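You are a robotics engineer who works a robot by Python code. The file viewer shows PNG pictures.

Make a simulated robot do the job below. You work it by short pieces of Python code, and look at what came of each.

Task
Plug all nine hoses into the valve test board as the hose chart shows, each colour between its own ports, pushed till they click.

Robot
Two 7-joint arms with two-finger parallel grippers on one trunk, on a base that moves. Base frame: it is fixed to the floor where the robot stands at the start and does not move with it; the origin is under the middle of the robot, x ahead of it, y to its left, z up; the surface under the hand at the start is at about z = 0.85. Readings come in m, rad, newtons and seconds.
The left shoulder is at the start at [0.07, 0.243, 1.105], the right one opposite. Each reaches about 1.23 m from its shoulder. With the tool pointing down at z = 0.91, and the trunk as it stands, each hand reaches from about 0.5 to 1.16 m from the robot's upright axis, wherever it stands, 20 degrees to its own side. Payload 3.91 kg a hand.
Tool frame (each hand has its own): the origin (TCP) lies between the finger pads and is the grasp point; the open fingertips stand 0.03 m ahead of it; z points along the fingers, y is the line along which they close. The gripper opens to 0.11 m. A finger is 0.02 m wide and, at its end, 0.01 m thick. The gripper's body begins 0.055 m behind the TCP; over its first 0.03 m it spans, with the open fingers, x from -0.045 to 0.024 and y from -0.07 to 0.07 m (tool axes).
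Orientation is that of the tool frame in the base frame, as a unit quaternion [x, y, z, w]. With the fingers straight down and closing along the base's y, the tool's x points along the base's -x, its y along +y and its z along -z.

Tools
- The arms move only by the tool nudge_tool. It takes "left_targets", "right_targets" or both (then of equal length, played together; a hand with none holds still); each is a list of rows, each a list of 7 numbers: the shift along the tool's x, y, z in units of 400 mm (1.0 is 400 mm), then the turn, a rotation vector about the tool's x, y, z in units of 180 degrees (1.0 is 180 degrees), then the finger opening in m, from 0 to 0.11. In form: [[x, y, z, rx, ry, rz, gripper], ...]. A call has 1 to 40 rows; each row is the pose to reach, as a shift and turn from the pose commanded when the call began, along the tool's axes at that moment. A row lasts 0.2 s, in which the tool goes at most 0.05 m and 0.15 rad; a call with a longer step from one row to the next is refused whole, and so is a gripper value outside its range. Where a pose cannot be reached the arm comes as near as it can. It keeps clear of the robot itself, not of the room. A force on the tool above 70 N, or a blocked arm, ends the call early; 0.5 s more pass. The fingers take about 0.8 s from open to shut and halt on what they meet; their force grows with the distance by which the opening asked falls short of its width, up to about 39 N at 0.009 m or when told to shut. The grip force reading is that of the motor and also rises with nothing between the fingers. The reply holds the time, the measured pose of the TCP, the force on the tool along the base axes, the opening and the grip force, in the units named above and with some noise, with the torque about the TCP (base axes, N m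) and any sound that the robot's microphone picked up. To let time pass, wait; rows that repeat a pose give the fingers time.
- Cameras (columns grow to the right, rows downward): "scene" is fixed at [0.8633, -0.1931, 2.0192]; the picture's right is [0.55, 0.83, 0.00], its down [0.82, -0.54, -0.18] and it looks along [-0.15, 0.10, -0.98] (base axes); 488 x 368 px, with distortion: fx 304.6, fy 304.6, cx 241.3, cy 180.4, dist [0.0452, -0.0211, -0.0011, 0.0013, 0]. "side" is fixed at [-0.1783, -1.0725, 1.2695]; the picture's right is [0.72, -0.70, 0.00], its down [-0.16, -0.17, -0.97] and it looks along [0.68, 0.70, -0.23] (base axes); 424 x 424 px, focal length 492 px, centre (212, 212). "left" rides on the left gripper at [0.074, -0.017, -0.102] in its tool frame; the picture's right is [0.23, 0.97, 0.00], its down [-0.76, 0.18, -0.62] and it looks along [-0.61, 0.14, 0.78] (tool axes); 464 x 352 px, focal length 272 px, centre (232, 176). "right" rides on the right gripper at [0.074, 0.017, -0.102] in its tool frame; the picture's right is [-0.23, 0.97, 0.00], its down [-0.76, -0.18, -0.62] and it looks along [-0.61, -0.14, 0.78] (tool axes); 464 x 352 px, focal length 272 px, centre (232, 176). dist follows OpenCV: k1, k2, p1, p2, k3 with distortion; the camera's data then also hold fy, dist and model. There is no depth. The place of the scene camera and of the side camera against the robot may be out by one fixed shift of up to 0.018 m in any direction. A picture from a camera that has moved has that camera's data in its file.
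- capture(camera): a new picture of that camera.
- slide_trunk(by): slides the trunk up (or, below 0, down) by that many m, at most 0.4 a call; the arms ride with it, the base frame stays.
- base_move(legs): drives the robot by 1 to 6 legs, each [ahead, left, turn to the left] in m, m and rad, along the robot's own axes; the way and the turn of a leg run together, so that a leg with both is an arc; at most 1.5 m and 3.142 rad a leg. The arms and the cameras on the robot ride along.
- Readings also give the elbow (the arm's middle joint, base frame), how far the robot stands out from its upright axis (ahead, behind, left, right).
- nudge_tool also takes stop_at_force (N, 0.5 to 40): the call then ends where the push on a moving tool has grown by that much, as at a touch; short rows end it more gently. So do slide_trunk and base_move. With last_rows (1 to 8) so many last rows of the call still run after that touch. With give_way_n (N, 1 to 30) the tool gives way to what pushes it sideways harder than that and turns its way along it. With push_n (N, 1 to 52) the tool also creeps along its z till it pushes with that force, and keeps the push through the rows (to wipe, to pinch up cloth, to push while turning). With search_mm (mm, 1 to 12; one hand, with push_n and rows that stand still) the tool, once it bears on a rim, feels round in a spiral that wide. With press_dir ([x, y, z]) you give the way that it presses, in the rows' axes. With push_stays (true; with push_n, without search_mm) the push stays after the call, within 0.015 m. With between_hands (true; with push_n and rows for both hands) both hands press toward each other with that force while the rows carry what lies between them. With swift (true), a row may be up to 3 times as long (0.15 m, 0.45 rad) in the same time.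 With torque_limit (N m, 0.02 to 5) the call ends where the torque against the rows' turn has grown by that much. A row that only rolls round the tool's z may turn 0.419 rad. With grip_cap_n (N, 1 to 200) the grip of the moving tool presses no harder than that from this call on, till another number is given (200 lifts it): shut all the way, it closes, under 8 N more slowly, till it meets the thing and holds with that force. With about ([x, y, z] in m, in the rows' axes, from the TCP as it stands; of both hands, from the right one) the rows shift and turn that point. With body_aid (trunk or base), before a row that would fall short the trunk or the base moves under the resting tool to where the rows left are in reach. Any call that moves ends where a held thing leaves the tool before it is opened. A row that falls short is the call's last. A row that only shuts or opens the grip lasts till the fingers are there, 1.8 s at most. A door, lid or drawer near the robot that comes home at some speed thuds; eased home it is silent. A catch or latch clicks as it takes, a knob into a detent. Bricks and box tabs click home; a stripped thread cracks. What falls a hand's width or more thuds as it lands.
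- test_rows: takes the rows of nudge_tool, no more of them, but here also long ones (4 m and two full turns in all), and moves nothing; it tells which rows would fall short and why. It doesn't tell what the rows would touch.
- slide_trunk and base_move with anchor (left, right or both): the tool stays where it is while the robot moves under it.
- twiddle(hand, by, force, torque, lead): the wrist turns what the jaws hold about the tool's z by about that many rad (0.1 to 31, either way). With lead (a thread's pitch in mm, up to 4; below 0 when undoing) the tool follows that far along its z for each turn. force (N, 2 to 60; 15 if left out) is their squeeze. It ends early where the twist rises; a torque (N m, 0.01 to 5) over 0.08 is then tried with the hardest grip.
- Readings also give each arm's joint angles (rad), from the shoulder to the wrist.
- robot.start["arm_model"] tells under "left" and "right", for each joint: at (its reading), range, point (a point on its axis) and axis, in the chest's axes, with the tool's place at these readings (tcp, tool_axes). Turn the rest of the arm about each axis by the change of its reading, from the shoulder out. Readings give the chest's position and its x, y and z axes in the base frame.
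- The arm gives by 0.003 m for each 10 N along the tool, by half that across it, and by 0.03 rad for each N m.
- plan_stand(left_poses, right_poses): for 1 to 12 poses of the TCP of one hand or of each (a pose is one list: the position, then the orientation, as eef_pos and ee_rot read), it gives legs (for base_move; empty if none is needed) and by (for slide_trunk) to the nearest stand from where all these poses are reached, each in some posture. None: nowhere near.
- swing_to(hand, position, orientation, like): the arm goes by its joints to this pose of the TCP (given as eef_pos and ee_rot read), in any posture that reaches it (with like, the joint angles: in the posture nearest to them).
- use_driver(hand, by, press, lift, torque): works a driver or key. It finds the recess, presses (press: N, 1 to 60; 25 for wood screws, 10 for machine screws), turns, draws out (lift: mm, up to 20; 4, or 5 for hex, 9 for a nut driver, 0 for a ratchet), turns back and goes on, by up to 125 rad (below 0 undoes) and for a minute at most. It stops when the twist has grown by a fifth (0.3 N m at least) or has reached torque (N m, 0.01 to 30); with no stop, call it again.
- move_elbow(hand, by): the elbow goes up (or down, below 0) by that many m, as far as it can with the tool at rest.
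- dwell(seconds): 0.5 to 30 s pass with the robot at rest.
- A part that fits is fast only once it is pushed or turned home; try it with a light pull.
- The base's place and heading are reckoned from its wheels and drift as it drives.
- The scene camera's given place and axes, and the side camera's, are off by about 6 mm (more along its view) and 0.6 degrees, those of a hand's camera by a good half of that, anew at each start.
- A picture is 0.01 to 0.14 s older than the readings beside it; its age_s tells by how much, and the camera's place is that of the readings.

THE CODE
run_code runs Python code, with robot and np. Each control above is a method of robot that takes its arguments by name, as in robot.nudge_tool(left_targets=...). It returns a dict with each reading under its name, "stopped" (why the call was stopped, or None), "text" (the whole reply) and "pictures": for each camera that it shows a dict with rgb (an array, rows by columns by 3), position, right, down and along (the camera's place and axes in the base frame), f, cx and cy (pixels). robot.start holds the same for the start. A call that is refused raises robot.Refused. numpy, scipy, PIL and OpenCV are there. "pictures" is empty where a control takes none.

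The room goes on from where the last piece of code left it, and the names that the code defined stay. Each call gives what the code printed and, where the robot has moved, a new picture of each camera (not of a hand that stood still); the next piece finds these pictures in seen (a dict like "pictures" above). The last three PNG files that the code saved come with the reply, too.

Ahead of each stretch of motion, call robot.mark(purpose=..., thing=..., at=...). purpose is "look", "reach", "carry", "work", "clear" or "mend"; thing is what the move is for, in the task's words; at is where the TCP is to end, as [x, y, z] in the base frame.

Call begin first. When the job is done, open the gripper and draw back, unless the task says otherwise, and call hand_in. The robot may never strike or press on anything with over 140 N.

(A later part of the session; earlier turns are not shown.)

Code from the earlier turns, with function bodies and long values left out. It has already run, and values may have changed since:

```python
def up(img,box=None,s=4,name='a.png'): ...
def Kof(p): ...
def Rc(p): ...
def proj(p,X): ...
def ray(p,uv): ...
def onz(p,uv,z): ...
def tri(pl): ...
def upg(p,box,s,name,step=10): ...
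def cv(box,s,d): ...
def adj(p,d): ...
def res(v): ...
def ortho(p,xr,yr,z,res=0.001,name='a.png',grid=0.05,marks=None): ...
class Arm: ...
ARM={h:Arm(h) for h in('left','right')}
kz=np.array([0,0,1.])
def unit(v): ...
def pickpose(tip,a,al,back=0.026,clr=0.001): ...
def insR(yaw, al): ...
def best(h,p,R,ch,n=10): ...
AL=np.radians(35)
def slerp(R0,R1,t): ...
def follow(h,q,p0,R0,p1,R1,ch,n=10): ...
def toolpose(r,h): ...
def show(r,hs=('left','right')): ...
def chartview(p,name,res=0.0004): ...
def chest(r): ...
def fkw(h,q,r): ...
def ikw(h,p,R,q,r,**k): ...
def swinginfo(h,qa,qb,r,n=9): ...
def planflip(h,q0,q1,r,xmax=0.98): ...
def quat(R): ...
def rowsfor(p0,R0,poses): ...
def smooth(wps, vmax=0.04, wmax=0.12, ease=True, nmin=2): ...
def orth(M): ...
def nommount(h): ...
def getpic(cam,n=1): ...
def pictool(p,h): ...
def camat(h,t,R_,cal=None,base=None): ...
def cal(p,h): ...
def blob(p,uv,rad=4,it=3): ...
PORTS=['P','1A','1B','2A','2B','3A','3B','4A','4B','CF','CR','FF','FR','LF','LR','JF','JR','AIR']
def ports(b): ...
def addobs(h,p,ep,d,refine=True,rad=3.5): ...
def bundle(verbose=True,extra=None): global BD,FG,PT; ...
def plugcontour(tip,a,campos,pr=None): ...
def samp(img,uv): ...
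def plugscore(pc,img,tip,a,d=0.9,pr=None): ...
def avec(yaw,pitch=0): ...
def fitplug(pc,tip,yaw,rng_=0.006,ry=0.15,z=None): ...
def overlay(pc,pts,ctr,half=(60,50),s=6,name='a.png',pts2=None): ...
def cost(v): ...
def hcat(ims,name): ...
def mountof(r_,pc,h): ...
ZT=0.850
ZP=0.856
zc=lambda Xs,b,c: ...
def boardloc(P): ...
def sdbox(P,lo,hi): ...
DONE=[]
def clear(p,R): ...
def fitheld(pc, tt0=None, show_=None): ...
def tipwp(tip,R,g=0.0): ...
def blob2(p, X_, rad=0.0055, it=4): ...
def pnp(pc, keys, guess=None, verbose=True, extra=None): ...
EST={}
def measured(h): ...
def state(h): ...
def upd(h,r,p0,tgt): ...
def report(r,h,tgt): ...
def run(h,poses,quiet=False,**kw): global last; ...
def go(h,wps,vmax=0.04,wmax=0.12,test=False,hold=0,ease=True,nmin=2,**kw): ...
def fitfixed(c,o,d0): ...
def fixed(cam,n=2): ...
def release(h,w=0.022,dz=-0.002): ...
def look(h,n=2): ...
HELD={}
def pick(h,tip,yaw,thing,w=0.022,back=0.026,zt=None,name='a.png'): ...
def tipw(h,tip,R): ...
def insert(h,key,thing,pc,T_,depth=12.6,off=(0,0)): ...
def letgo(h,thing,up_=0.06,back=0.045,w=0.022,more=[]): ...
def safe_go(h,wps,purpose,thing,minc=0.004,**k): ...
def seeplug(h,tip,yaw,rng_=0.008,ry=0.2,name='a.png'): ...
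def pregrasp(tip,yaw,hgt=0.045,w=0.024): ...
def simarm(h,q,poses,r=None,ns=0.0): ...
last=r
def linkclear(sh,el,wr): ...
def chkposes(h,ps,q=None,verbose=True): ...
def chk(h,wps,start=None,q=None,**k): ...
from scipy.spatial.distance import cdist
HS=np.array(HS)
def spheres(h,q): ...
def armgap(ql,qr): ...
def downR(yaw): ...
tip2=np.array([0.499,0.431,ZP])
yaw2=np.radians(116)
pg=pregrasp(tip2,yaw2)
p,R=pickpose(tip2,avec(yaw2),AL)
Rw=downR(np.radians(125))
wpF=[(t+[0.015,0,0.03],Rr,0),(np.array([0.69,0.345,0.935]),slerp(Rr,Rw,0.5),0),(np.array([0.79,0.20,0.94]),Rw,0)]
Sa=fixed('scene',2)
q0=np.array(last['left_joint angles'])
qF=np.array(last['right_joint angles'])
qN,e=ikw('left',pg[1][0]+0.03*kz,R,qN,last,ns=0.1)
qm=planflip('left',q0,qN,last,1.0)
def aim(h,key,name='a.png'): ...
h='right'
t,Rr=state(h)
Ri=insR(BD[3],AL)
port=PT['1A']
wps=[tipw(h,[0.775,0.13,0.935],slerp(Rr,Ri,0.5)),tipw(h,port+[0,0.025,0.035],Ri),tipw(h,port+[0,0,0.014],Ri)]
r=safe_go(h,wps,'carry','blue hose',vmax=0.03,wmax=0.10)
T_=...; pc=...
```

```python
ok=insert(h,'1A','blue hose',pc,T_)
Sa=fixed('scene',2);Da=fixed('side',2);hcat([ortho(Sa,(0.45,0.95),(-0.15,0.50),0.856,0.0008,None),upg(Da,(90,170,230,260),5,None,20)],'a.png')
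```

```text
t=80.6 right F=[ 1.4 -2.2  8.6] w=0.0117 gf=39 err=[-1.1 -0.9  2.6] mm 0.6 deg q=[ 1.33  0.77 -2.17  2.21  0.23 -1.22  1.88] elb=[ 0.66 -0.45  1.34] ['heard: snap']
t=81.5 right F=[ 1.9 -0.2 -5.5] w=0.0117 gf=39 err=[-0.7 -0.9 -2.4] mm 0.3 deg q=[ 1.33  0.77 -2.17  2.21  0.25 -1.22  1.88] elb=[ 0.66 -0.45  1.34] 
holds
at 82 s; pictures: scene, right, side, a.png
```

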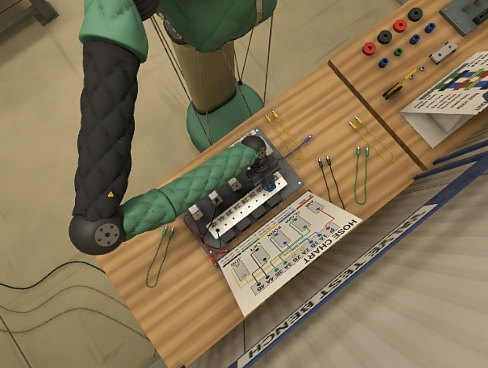

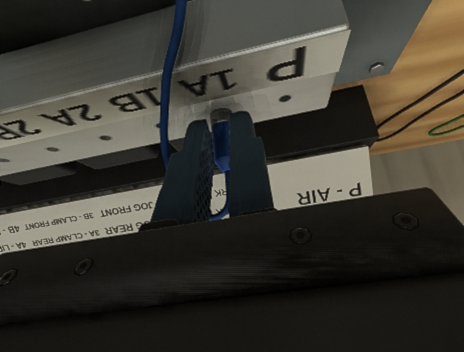

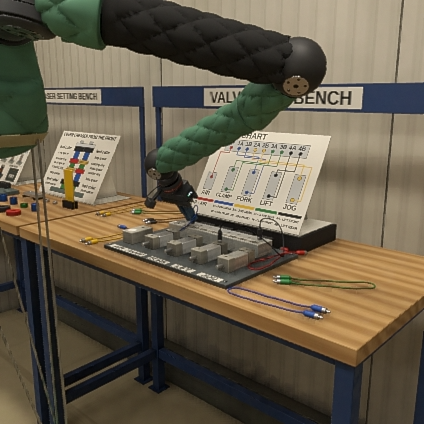

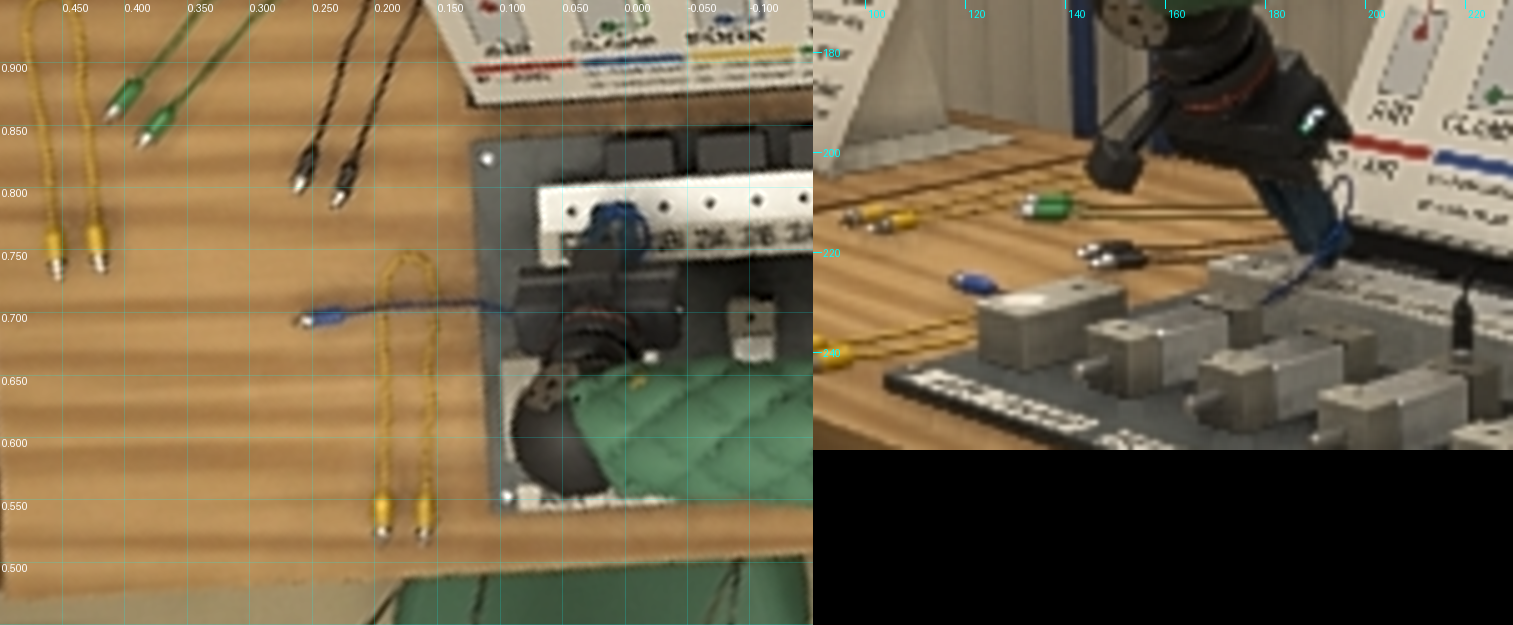

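```python
r=letgo('right','blue hose',0.06)
Sa=fixed('scene',2);Da=fixed('side',2);hcat([ortho(Sa,(0.45,0.95),(-0.15,0.50),0.856,0.0008,None),upg(Da,(90,170,230,260),5,None,20)],'a.png')
tip,yaw,sc=fitplug(Sa,[0.693,0.265],np.radians(95),0.015,0.3);print(tip,np.degrees(yaw),sc)
```

```text
t=83.9 right F=[ 0.6  0.4 -0.1] w=0.0224 gf=0 err=[-1.2 -0.3 -0. ] mm 0.5 deg q=[ 1.46  0.82 -2.15  2.4   0.37 -1.31  1.85] elb=[ 0.65 -0.47  1.39] 
[0.6934017 0.2592914 0.856    ] 102.13130240823351 8.636136586580196
at 84 s; pictures: scene, right, side, a.png
```

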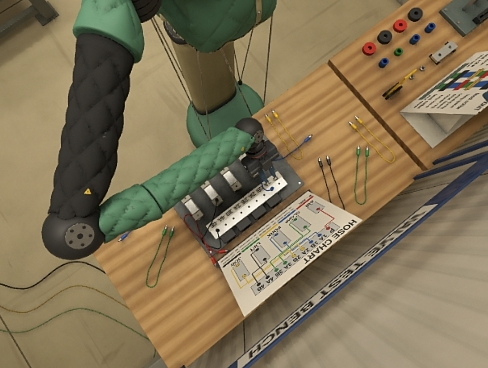

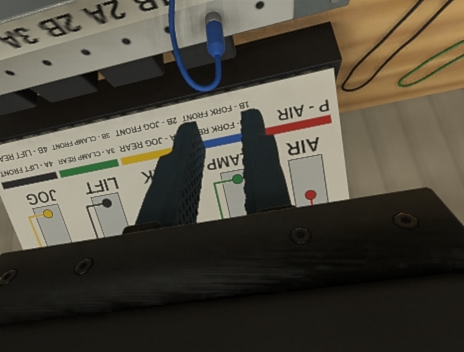

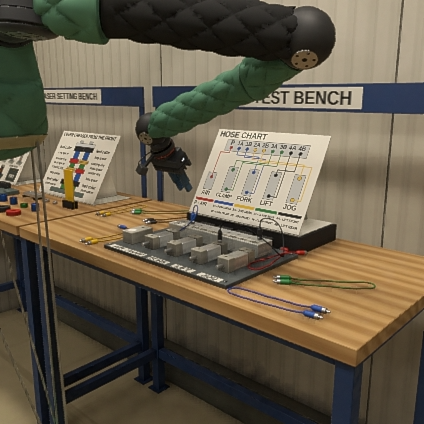

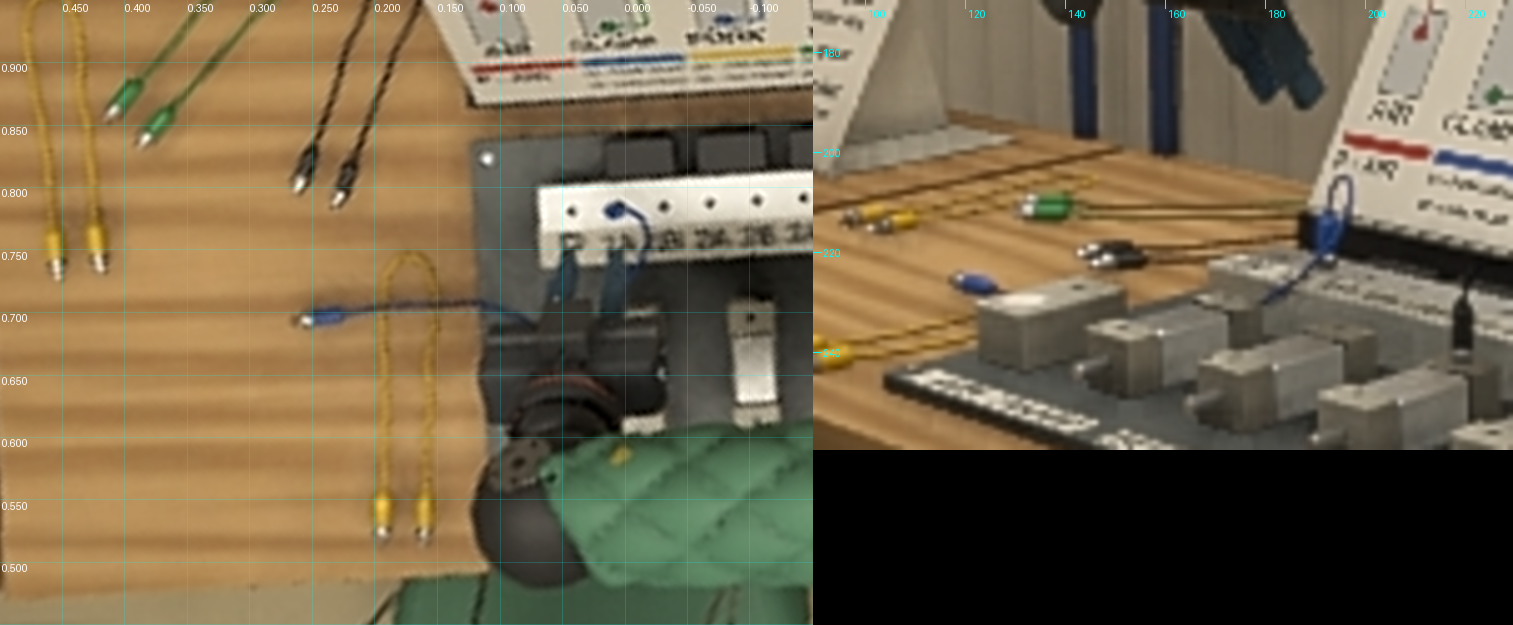

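```python
def selfmotion(h,p,R,q,n=14,step=0.12):
    q,e=ikw(h,p,R,q,last,it=80,mg=0.02)
    if e>1e-3: return []
    out=[q];A=ARM[h]
    for sg in(1,-1):
        qq=q.copy();prev=None
        for i in range(n):
            t,Rr,P,Ax=A.fk(qq);J=np.vstack([np.cross(Ax,t-P).T,Ax.T]);nv=np.linalg.svd(J)[2][-1]
            if prev is None: nv=nv*np.sign(nv[2]+1e-9)*sg
            elif nv@prev<0: nv=-nv
            prev=nv;q2,e=ikw(h,p,R,qq+step*nv,last,it=20,mg=0.02)
            if e>1e-3 or np.linalg.norm(q2-qq)<step*0.3: break
            qq=q2;out.append(qq.copy())
    return out
def posture(h,p,R,q,pdown=None,other=None,verbose=True):
    best_=None
    for qq in selfmotion(h,p,R,q):
        q2=qq if pdown is None else ikw(h,pdown,R,qq,last,it=25,mg=0.0)[0]
        P=fkw(h,q2,last)[2];lc=linkclear(P[1],P[3],P[5]);lc['Lhoses']+=0.05
        c=min(lc.values());m=min(ARM[h].margin(qq),ARM[h].margin(q2))
        s=min(m,0.4)+3*min(c,0.06)+0.8*min(P[3][2],1.25)-0.02*np.abs(qq-q).sum()
        if other is not None: s+=3*min(0.08,armgap(*((q2,other) if h=='left' else (other,q2))))
        if best_ is None or s>best_[0]: best_=(s,qq,m,c,P[3])
    if verbose and best_: print('posture',best_[1].round(2),'margin %.2f clear %.3f'%best_[2:4],'elb',best_[4].round(2))
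    return best_[1] if best_ else None
def chkswing(h,qa,qb,n=13):
    o={};qo=np.array(last[('left' if h=='right' else 'right')+'_joint angles']);g=9
    for s in np.linspace(0,1,n):
        q=qa+(qb-qa)*s;t,R,P=fkw(h,q,last);t=t+[0.008,0,-0.004]
        d={**clear(t,R),**linkclear(P[1],P[3],P[5])}
        fp=t+np.array([[x,y,0.03] for x in(-0.01,0.01) for y in(-0.025,0.025)])@R.T;B=boardloc(fp)
        d['tipbench']=fp[:,2].min()-ZT;d['tiphoses']=sdbox(B,(-0.19,-0.2,0.8),(0.04,0.2,0.97)).min()
        d['tipchart']=np.maximum(sdbox(B,(0.075,-0.22,0.8),(0.27,0.22,1.17)),((B[:,2]-0.902)*0.5-(B[:,0]-0.085)*0.866)).min()
        d['gap']=armgap(*((q,qo) if h=='left' else (qo,q)))
        for a,b in d.items(): o[a]=min(o.get(a,9),b)
    print('swing off/xmax/sink/len',np.round(swinginfo(h,qa,qb,last),2),{a:round(float(b),3) for a,b in o.items() if b<0.04});return o
def swing(h,p,R,q,purpose,thing):
    global last
    robot.mark(purpose=purpose,thing=thing,at=np.round(p,3).tolist())
    r=robot.swing_to(hand=h,position=np.array(p).tolist(),orientation=quat(R),like=np.array(q).tolist());last=r
    m,M=measured(h);EST[h]=((m+p)/2,slerp(M,R,0.5));report(r,h,(p,R));return r
h='right';yaw=np.radians(100);pg=pregrasp(tip,yaw,0.05);p,R=pickpose(tip,avec(yaw),AL)
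t,Rr=state(h);q0=np.array(last[h+'_joint angles'])
wps=[(np.array([0.71,0.11,1.02]),slerp(Rr,R,0.55),0.024)]+pg
chk(h,wps+[(p,R,0.02)]);qe=chkposes.sim[-2][0]
qs=posture(h,pg[1][0],R,qe,p);o=chkswing(h,q0,qs)
```

```text
right clear {'bench': 0.021, 'plate': 0.026, 'air': 0.024, 'tipbench': 0.001, 'Lhoses': -0.025} jmargin 0.12 j4 ikerr 0.0000 end [ 0.89  0.66 -1.71  1.9   1.58 -0.43  2.26] elb [ 0.61 -0.39  1.17] min elb z 1.17
posture [ 1.26  0.61 -2.1   1.96  1.9  -0.17  2.15] margin 0.47 clear 0.020 elb [ 0.69 -0.36  1.25]
swing off/xmax/sink/len [0.07 0.77 0.   0.29] {'air': 0.033, 'Lhoses': 0.019, 'tiphoses': -0.053}
at 84 s; pictures: none, as the robot has not moved
```

```python
def safe_go(h,wps,purpose,thing,minc=0.004,ign=('Lhoses',),**k):
    o=chk(h,wps);rt=go(h,wps,test=True)
    if min(v for a,v in o.items() if a not in ign)>minc and 'every row is in reach' in rt['text']:
        robot.mark(purpose=purpose,thing=thing,at=np.round(wps[-1][0],3).tolist());return go(h,wps,**k)
    print('NOT MOVED');return None
r=safe_go(h,wps,'reach','blue hose')
if r: tip,yaw=seeplug(h,tip,yaw)
```

```text
right clear {'Lhoses': 0.024} jmargin 0.12 j4 ikerr 0.0000 end [ 0.94  0.7  -1.7   1.98  1.55 -0.46  2.33] elb [ 0.62 -0.41  1.19] min elb z 1.19
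test 20 every row is in reach
t=88.4 right F=[ 0.4 -0.5 -0.6] w=0.0240 gf=0 err=[-0.3 -2.1  0.9] mm 0.4 deg q=[ 0.94  0.7  -1.7   1.98  1.56 -0.45  2.32] elb=[ 0.61 -0.42  1.19] 
plug [0.6926 0.267  0.856 ] 97.6 7.5
at 88 s; pictures: scene, right, side, a.png
```

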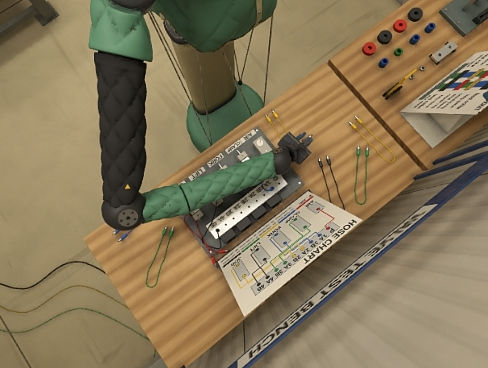

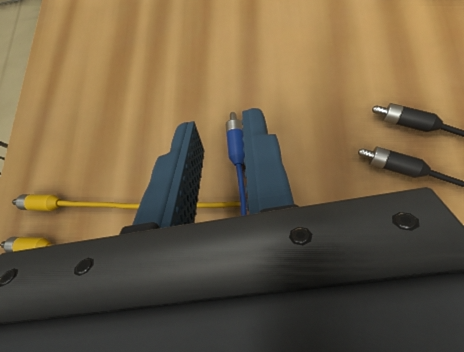

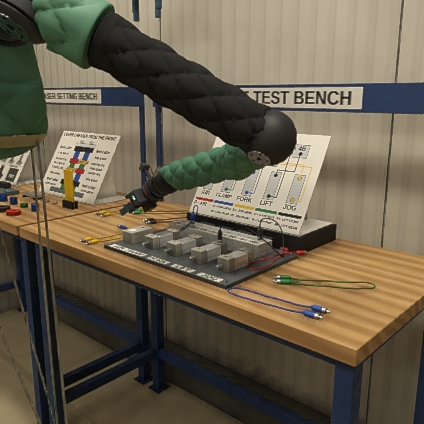

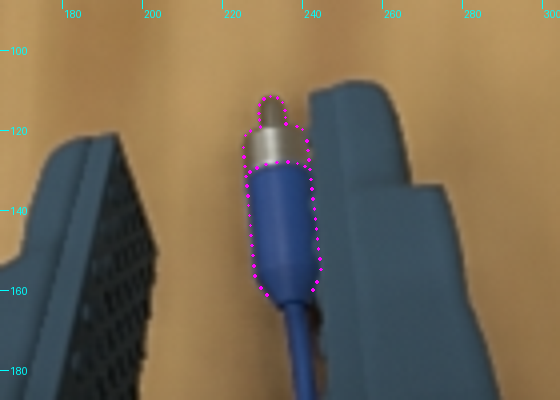

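```python
ok=pick(h,tip,yaw,'blue hose',name=None);print(ok)
if ok:
    t,Rr=state(h);port=PT['FR']
    wps=[(t+[0,-0.005,0.05],Rr,0),tipw(h,[0.675,0.10,0.965],slerp(Rr,Ri,0.55)),tipw(h,port+[-0.01,0.04,0.055],Ri),tipw(h,port+[0,0,0.014],Ri)]
    r=safe_go(h,wps,'carry','blue hose',minc=-0.002,vmax=0.035,wmax=0.11)
    if r: pc,T_=aim(h,'FR')
```

```text
t=92.1 right F=[0.  0.  0.4] w=0.0221 gf=0 err=[-0.1 -0.1  3.9] mm 0.2 deg q=[ 0.9   0.65 -1.73  1.9   1.48 -0.39  2.37] elb=[ 0.61 -0.39  1.17] ["stopped in row 16 (right hand): the force on the tool changed by as much as was asked; the commanded pose now lies on the row's line, as far along as the tool got"]
  touch at -1.0 mm
t=93.7 right F=[0.2 0.2 0. ] w=0.0114 gf=40 err=[-0.5  0.5  0.6] mm 0.4 deg q=[ 0.9   0.64 -1.73  1.9   1.49 -0.39  2.36] elb=[ 0.61 -0.39  1.17] 
  held [ 9.4  0.3 46.5] s=43.5 [0.574 0.005 0.819] 7.8
True
right clear {'bench': 0.019, 'plate': 0.026, 'air': 0.017, 'tipbench': -0.001, 'Lhoses': -0.004} jmargin 0.05 j4 ikerr 0.0000 end [ 1.38  1.02 -2.31  2.39  0.1  -1.17  1.85] elb [ 0.56 -0.54  1.37] min elb z 1.18
test 21 every row is in reach
t=99.5 right F=[ 0.2 -0.1  0. ] w=0.0114 gf=39 err=[-0.2 -0.2  0.3] mm 0.3 deg q=[ 1.25  1.07 -2.16  2.39  0.09 -1.18  1.76] elb=[ 0.53 -0.55  1.34] 
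seen ['P', '1B', '2A', '3B', '4A', 'CR', 'FR'] res 0.38 shift [0.8 1.5 0.9] held d [-0.1  0.  -0.2] [0.574 0.007 0.819] 6.6 tip-port [ 0.8  1.5 15.5]
at 100 s; pictures: scene, right, side, a.png
```

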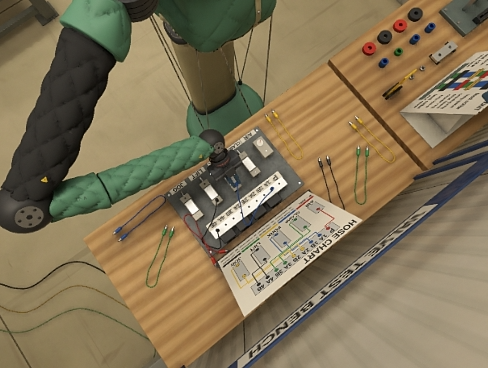

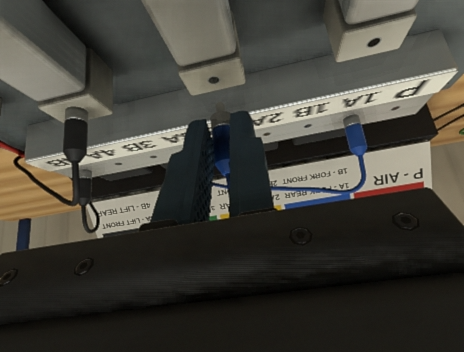

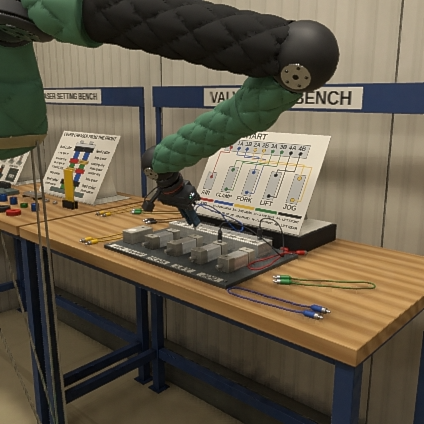

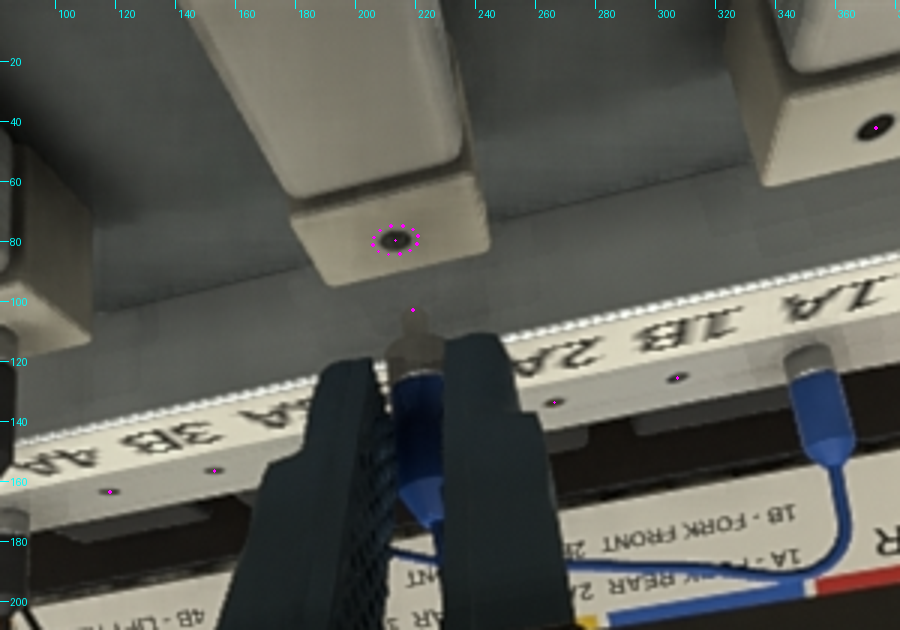

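```python
ok=insert(h,'FR','blue hose',pc,T_)
if ok:
    r=letgo('right','blue hose',0.04,more=[])
    Sa=fixed('scene',2);Da=fixed('side',2);hcat([ortho(Sa,(0.52,0.97),(-0.48,0.16),0.88,0.0008,None),upg(Da,(150,170,320,290),5,None,20)],'a.png')
```

```text
t=102.8 right F=[-0.1 -3.2  8. ] w=0.0114 gf=39 err=[-1.  -0.5  2.9] mm 0.4 deg q=[ 1.22  1.05 -2.17  2.35  0.06 -1.18  1.79] elb=[ 0.53 -0.55  1.33] ['heard: snap']
t=103.7 right F=[ 1.3 -0.9 -5.9] w=0.0114 gf=39 err=[-0.6 -0.6 -2.1] mm 0.4 deg q=[ 1.23  1.05 -2.17  2.36  0.07 -1.18  1.78] elb=[ 0.53 -0.55  1.34] 
holds
t=105.9 right F=[0.  0.2 0. ] w=0.0215 gf=0 err=[-1.5  1.2  1.4] mm 0.3 deg q=[ 1.31  1.13 -2.16  2.51  0.14 -1.25  1.73] elb=[ 0.5  -0.57  1.36]
at 106 s; pictures: scene, right, side, a.png
```

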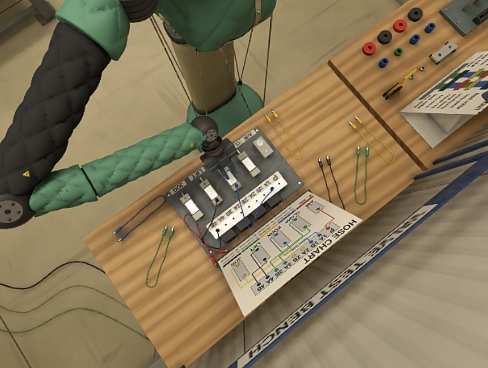

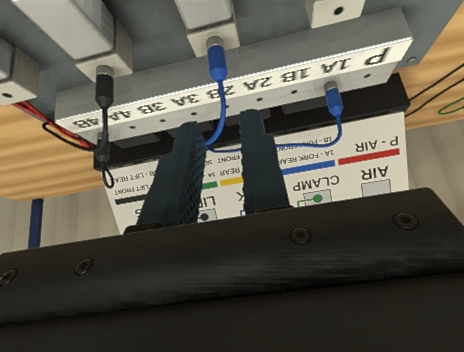

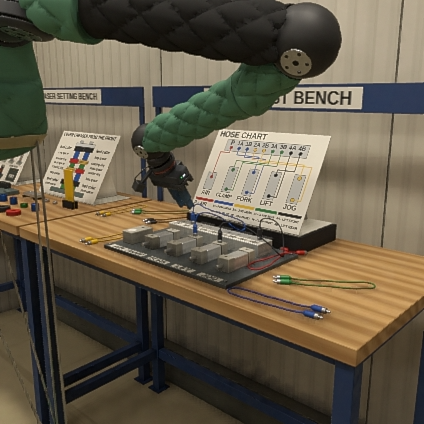

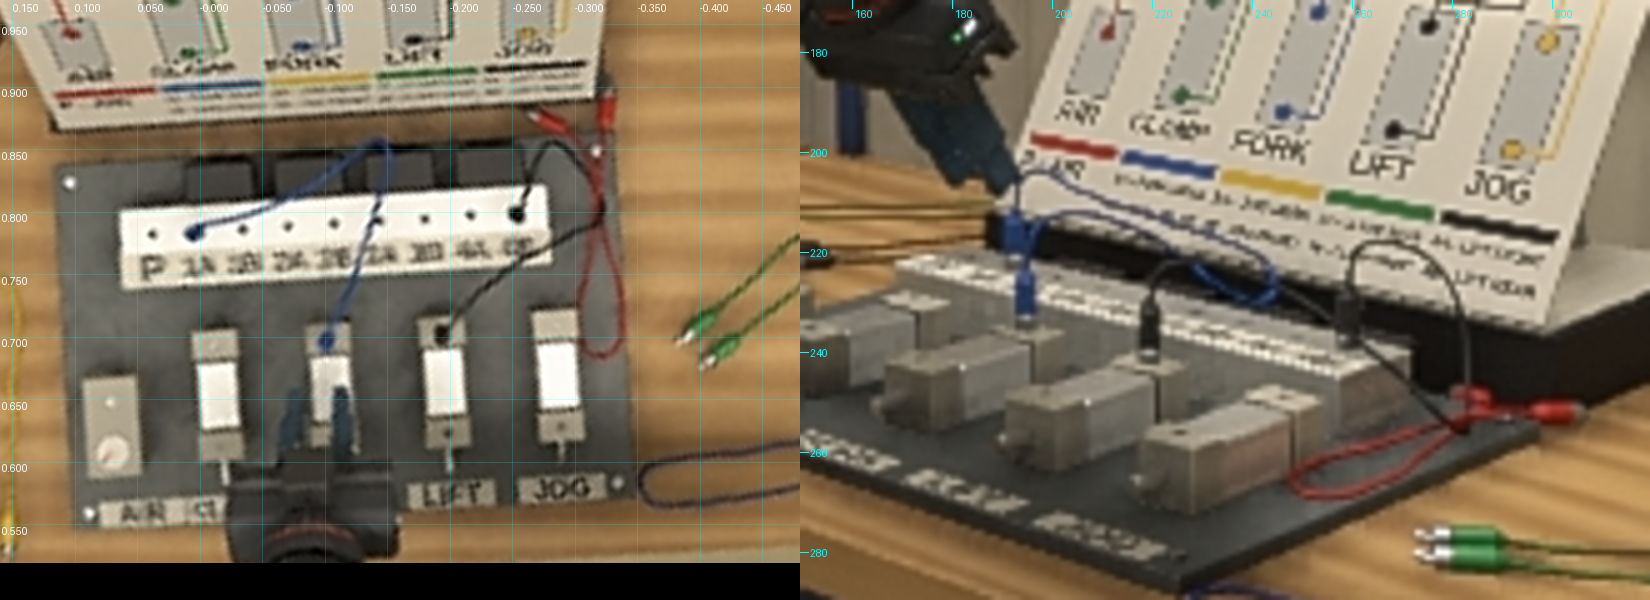

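```python
h='right';t,Rr=state(h);Ru=downR(np.radians(135))
U=np.array([0.689,-0.337,0.864])
wps=[(np.array([0.685,-0.16,1.04]),slerp(Rr,Ru,0.45),0.02),(U+[0,0.02,0.145],Ru,0.02),(U+[0,0,0.09],Ru,0.02)]
r=safe_go(h,wps,'mend','red hose')
pc=look(h);hcat([ortho(pc,(0.64,0.80),(-0.40,-0.27),0.864,0.00025,None,0.01),ortho(Sa,(0.64,0.92),(-0.40,-0.25),0.864,0.00044,None,0.02)],'a.png')
```

```text
right clear {} jmargin 0.00 j4 ikerr 0.0000 end [ 1.42  1.42 -2.09  2.13  1.15 -1.03  1.62] elb [ 0.37 -0.62  1.42] min elb z 1.37
test 12 every row is in reach
t=108.8 right F=[-0.2  0.4  0.7] w=0.0203 gf=0 err=[-0.7 -2.9 -0.7] mm 0.1 deg q=[ 1.35  1.42 -2.02  2.13  1.14 -1.03  1.62] elb=[ 0.37 -0.62  1.42]
at 109 s; pictures: scene, right, side, a.png
```

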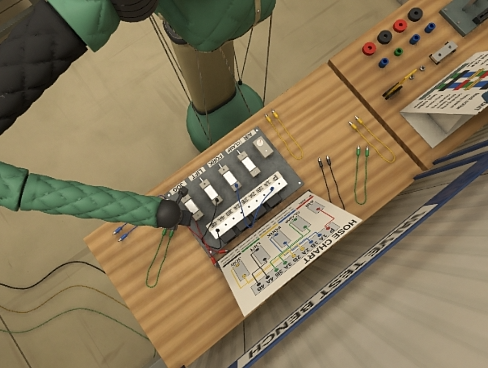

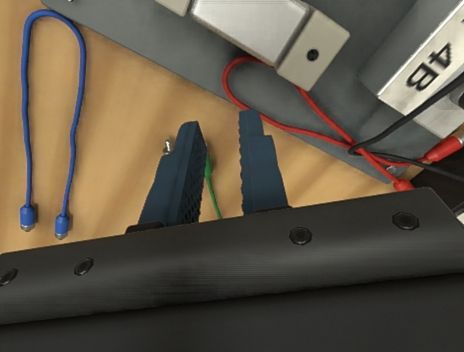

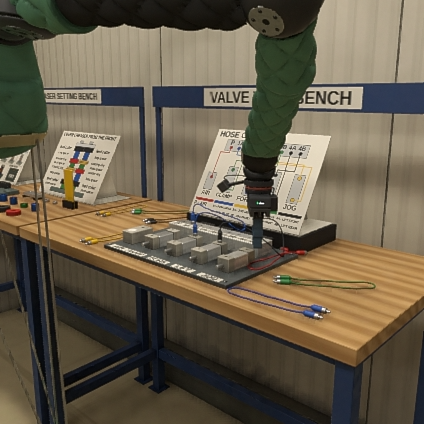

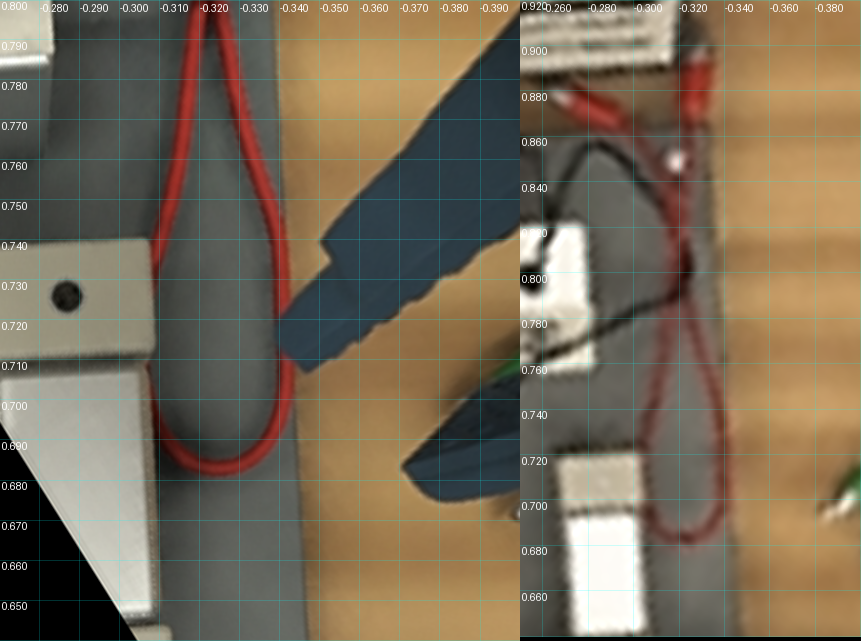

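```python
p=np.array([0.6872,-0.3355,0.862+0.03]);robot.mark(purpose='mend',thing='red hose',at=p.round(3).tolist())
t,Rr=state(h)
poses=smooth([(t,Rr,0.02),(p+0.035*kz,Ru,0.015),(p+0.004*kz,Ru,0.015)],vmax=0.005,ease=False)+[(p+d*1e-3*kz,Ru,0.015) for d in(3,2,1.2,0.5,-0.2,-0.9,-1.6,-2.3,-3,-3.7,-4.4)]
r=run(h,poses,stop_at_force=3);t,Rr=state(h);print(t-p)
if r['stopped'] and abs(t[2]-p[2])<0.003:
    r=run(h,[(t+0.0004*kz,Ru,0.0)]*5)
```

```text
t=112.5 right F=[0.6 0.5 0.4] w=0.0156 gf=0 err=[-1.5 -0.2  6.2] mm 0.1 deg q=[ 1.32  1.35 -2.1   2.06  1.08 -0.93  1.67] elb=[ 0.4  -0.62  1.4 ] ["stopped in row 16 (right hand): the force on the tool changed by as much as was asked; the commanded pose now lies on the row's line, as far along as the tool got"]
[-1.95045300e-03 -3.52902963e-05  2.10963805e-03]
t=113.7 right F=[1.6 0.4 0.3] w=0.0023 gf=39 err=[0.2 0.5 2.1] mm 0.2 deg q=[ 1.33  1.35 -2.1   2.06  1.08 -0.94  1.68] elb=[ 0.4  -0.61  1.4 ]
at 114 s; pictures: scene, right, side
```

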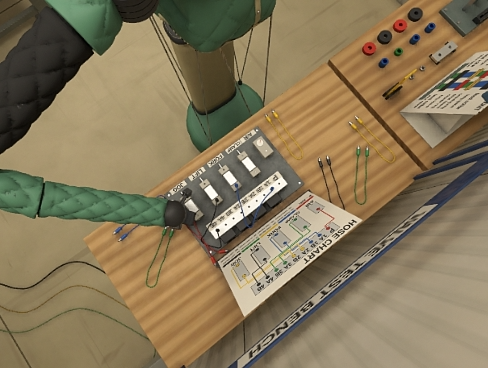

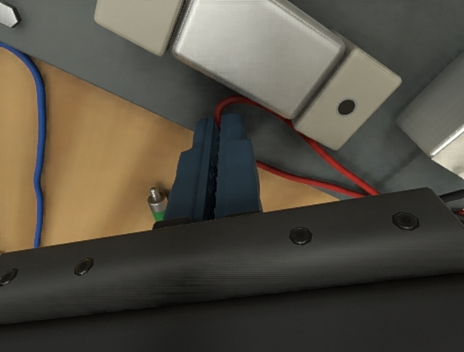

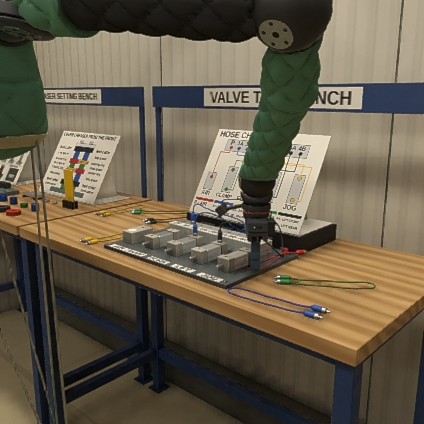

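```python
t,Rr=state(h)
wps=[(t+[-0.008,-0.01,0.03],Ru,0),(np.array([0.63,-0.39,1.03]),Ru,0)]
r=safe_go(h,wps,'mend','red hose',minc=-0.002,vmax=0.02)
Da=fixed('side',1);Sa=fixed('scene',1);hcat([upg(Da,(190,170,330,300),5.5,None,20),ortho(Sa,(0.55,0.95),(-0.52,-0.15),0.88,0.0006,None)],'a.png')
```

```text
right clear {'tipbench': 0.015} jmargin 0.27 j4 ikerr 0.0000 end [ 1.48  1.66 -2.01  2.25  1.22 -1.15  1.44] elb [ 0.25 -0.64  1.44] min elb z 1.41
test 5 every row is in reach
t=115.2 right F=[-0.7  0.7  0. ] w=0.0001 gf=30 err=[ 36.1  31.  -71.2] mm 0.3 deg q=[ 1.36  1.48 -2.04  2.15  1.14 -1.04  1.58] elb=[ 0.34 -0.63  1.42] ['stopped in row 6 (right hand): the held thing left the tool; the commanded pose is now the measured one']
at 115 s; pictures: scene, right, side, a.png
```

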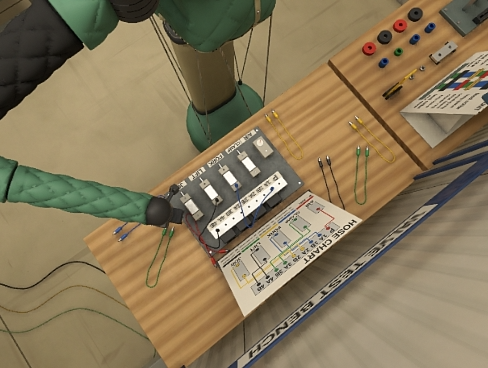

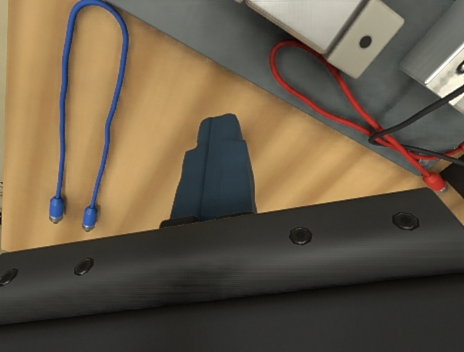

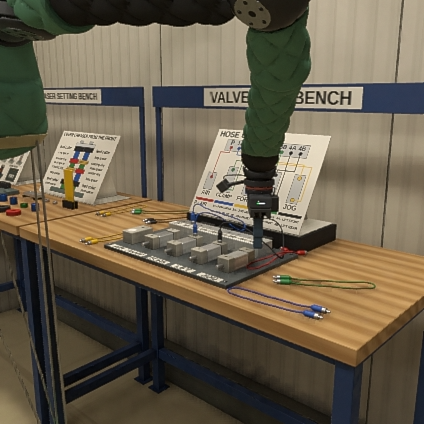

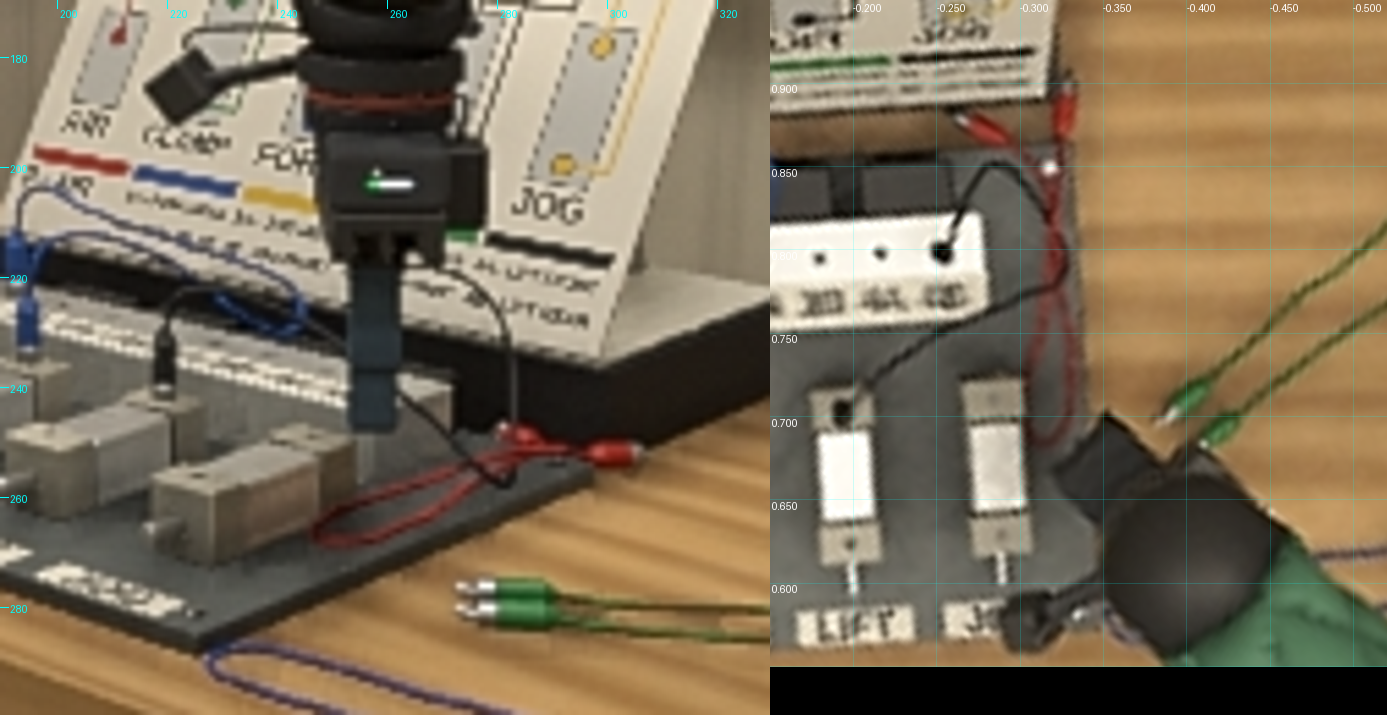

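```python
pc=look(h);pc2=pnp(pc,['JR'],verbose=True)
hcat([ortho(pc2,(0.66,0.82),(-0.37,-0.27),0.864,0.00022,None,0.01),ortho(fixed('scene',4),(0.66,0.82),(-0.37,-0.27),0.864,0.00022,None,0.01)],'a.png')
```

```text
JR [-0.1 -1.8] 6.3 105 
  pnp d [ 0.1  1.7  0.1  0.4 -0.1  0.2] sd [0.6 0.3 1.1] res 0.0
at 115 s; pictures: a.png
```

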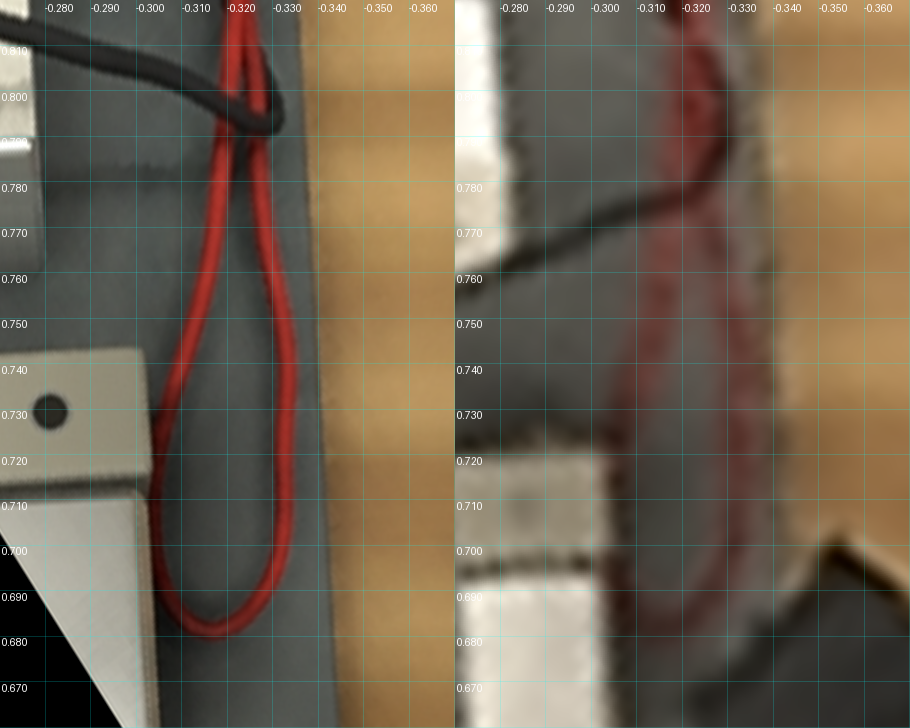

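```python
EST[h]=pc2['tool'];Ru=downR(np.radians(180))
p=np.array([0.712,-0.3322,0.862+0.03]);robot.mark(purpose='mend',thing='red hose',at=p.round(3).tolist())
t,Rr=state(h)
r=go(h,[(p+[-0.008,-0.005,0.055],slerp(Rr,Ru,0.85),0.014),(p+0.03*kz,Ru,0.014)],vmax=0.025,hold=1)
pc=look(h);hcat([ortho(pc,(0.68,0.76),(-0.36,-0.29),0.864,0.00018,None,0.01,marks=[p])],'a.png');print(state(h)[0])
```

```text
t=117.5 right F=[0.5 0.1 0.4] w=0.0133 gf=0 err=[ 0.3 -1.1  2.1] mm 0.1 deg q=[ 1.36  1.35 -2.07  2.06  1.14 -0.98  0.85] elb=[ 0.41 -0.62  1.41] 
[ 0.71202455 -0.33227086  0.92217225]
at 117 s; pictures: scene, right, left, side, a.png
```

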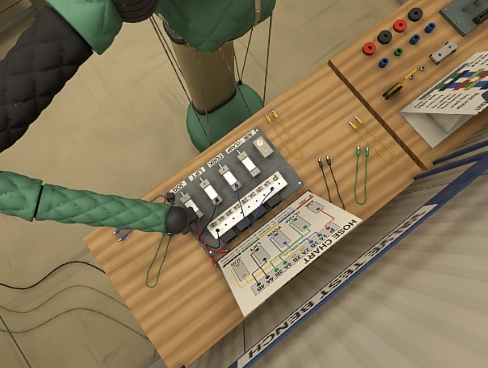

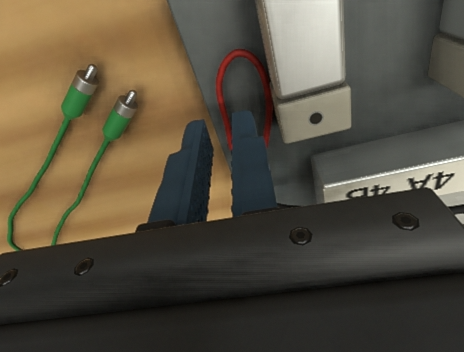

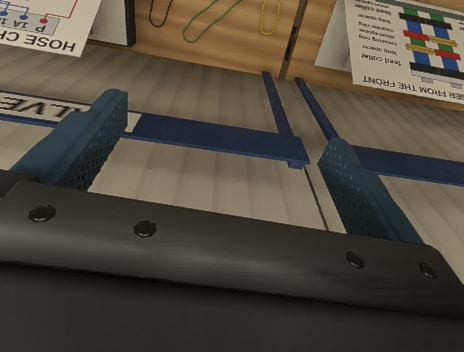

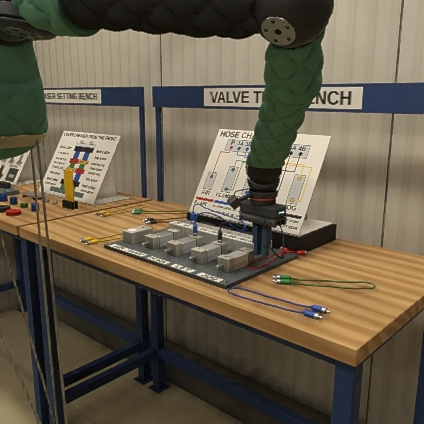

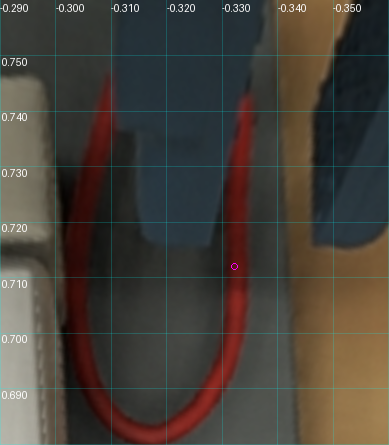

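```python
t,Rr=state(h)
poses=smooth([(t,Rr,0.014),(p+0.004*kz,Ru,0.014)],vmax=0.005,ease=False)+[(p+d*1e-3*kz,Ru,0.014) for d in(3,2,1.2,0.5,-0.2,-0.9,-1.6,-2.3,-3,-3.7,-4.4)]
r=run(h,poses,stop_at_force=5);t,Rr=state(h);print(t-p)
if r['stopped'] and abs(t[2]-p[2])<0.003:
    r=run(h,[(t-0.0004*kz,Rr,0.0)]*6,grip_cap_n=15)
    upg(look(h),(160,50,300,170),5,'a.png',20)
```

```text
t=121.3 right F=[ 0.  -0.2 -0.6] w=0.0133 gf=0 err=[ 0.1 -1.6  2.9] mm 0.0 deg q=[ 1.31  1.31 -2.07  2.01  1.12 -0.94  0.87] elb=[ 0.42 -0.61  1.39] ["stopped in row 17 (right hand): the force on the tool changed by as much as was asked; the commanded pose now lies on the row's line, as far along as the tool got"]
[-0.00025963 -0.00122489 -0.00141518]
t=123.3 right F=[ 2.8 -1.2  3.6] w=0.0034 gf=18 err=[ 0.1 -0.2  1. ] mm 0.3 deg q=[ 1.31  1.31 -2.07  2.01  1.11 -0.94  0.87] elb=[ 0.42 -0.61  1.4 ]
at 123 s; pictures: scene, right, side, a.png
```

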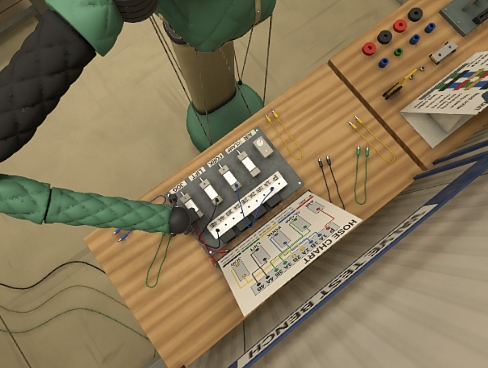

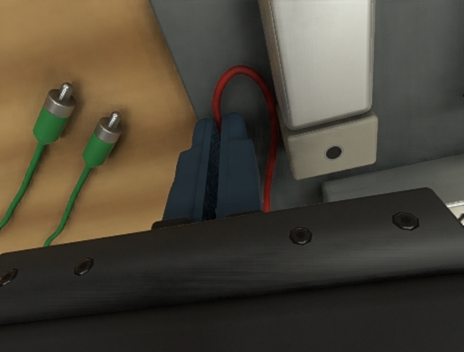

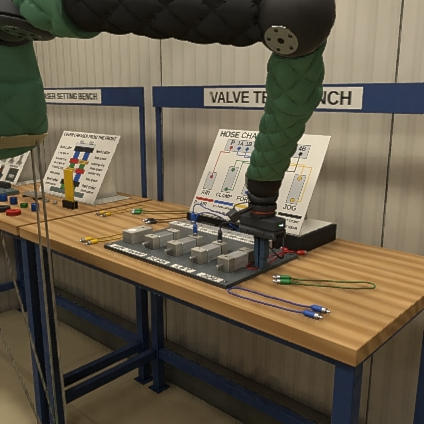

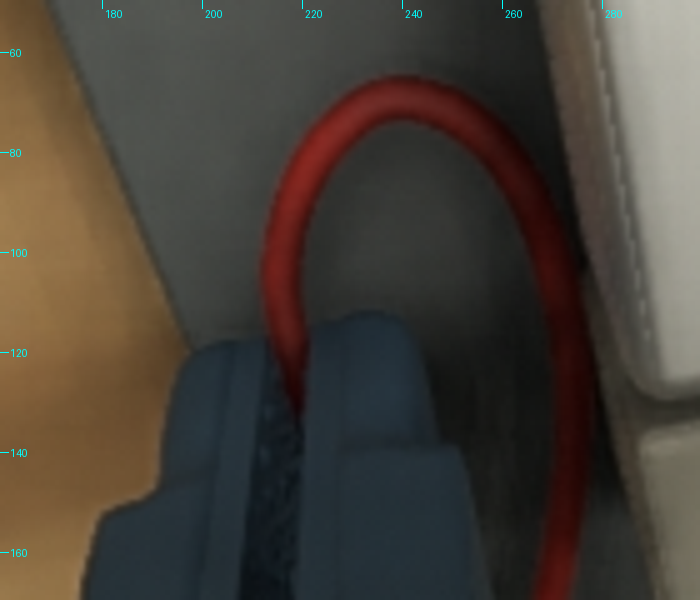

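```python
t,Rr=state(h)
wps=[(t+[-0.008,-0.008,0.03],Ru,0),(np.array([0.64,-0.385,1.02]),Ru,0)]
r=safe_go(h,wps,'mend','red hose',minc=-0.002,vmax=0.018)
Da=fixed('side',1);Sa=fixed('scene',1);hcat([upg(Da,(190,170,330,300),5.5,None,20),ortho(Sa,(0.55,0.95),(-0.52,-0.15),0.88,0.0006,None)],'a.png')
```

```text
right clear {'tipbench': 0.01} jmargin 0.28 j4 ikerr 0.0000 end [ 1.45  1.63 -2.01  2.23  1.21 -1.14  0.68] elb [ 0.26 -0.64  1.44] min elb z 1.40
test 5 every row is in reach
t=125.8 right F=[ 0.1 -0.6 -0.5] w=0.0034 gf=18 err=[-0.5  0.2  2.1] mm 0.3 deg q=[ 1.39  1.63 -1.95  2.23  1.2  -1.13  0.69] elb=[ 0.26 -0.64  1.44]
at 126 s; pictures: scene, right, side, a.png
```

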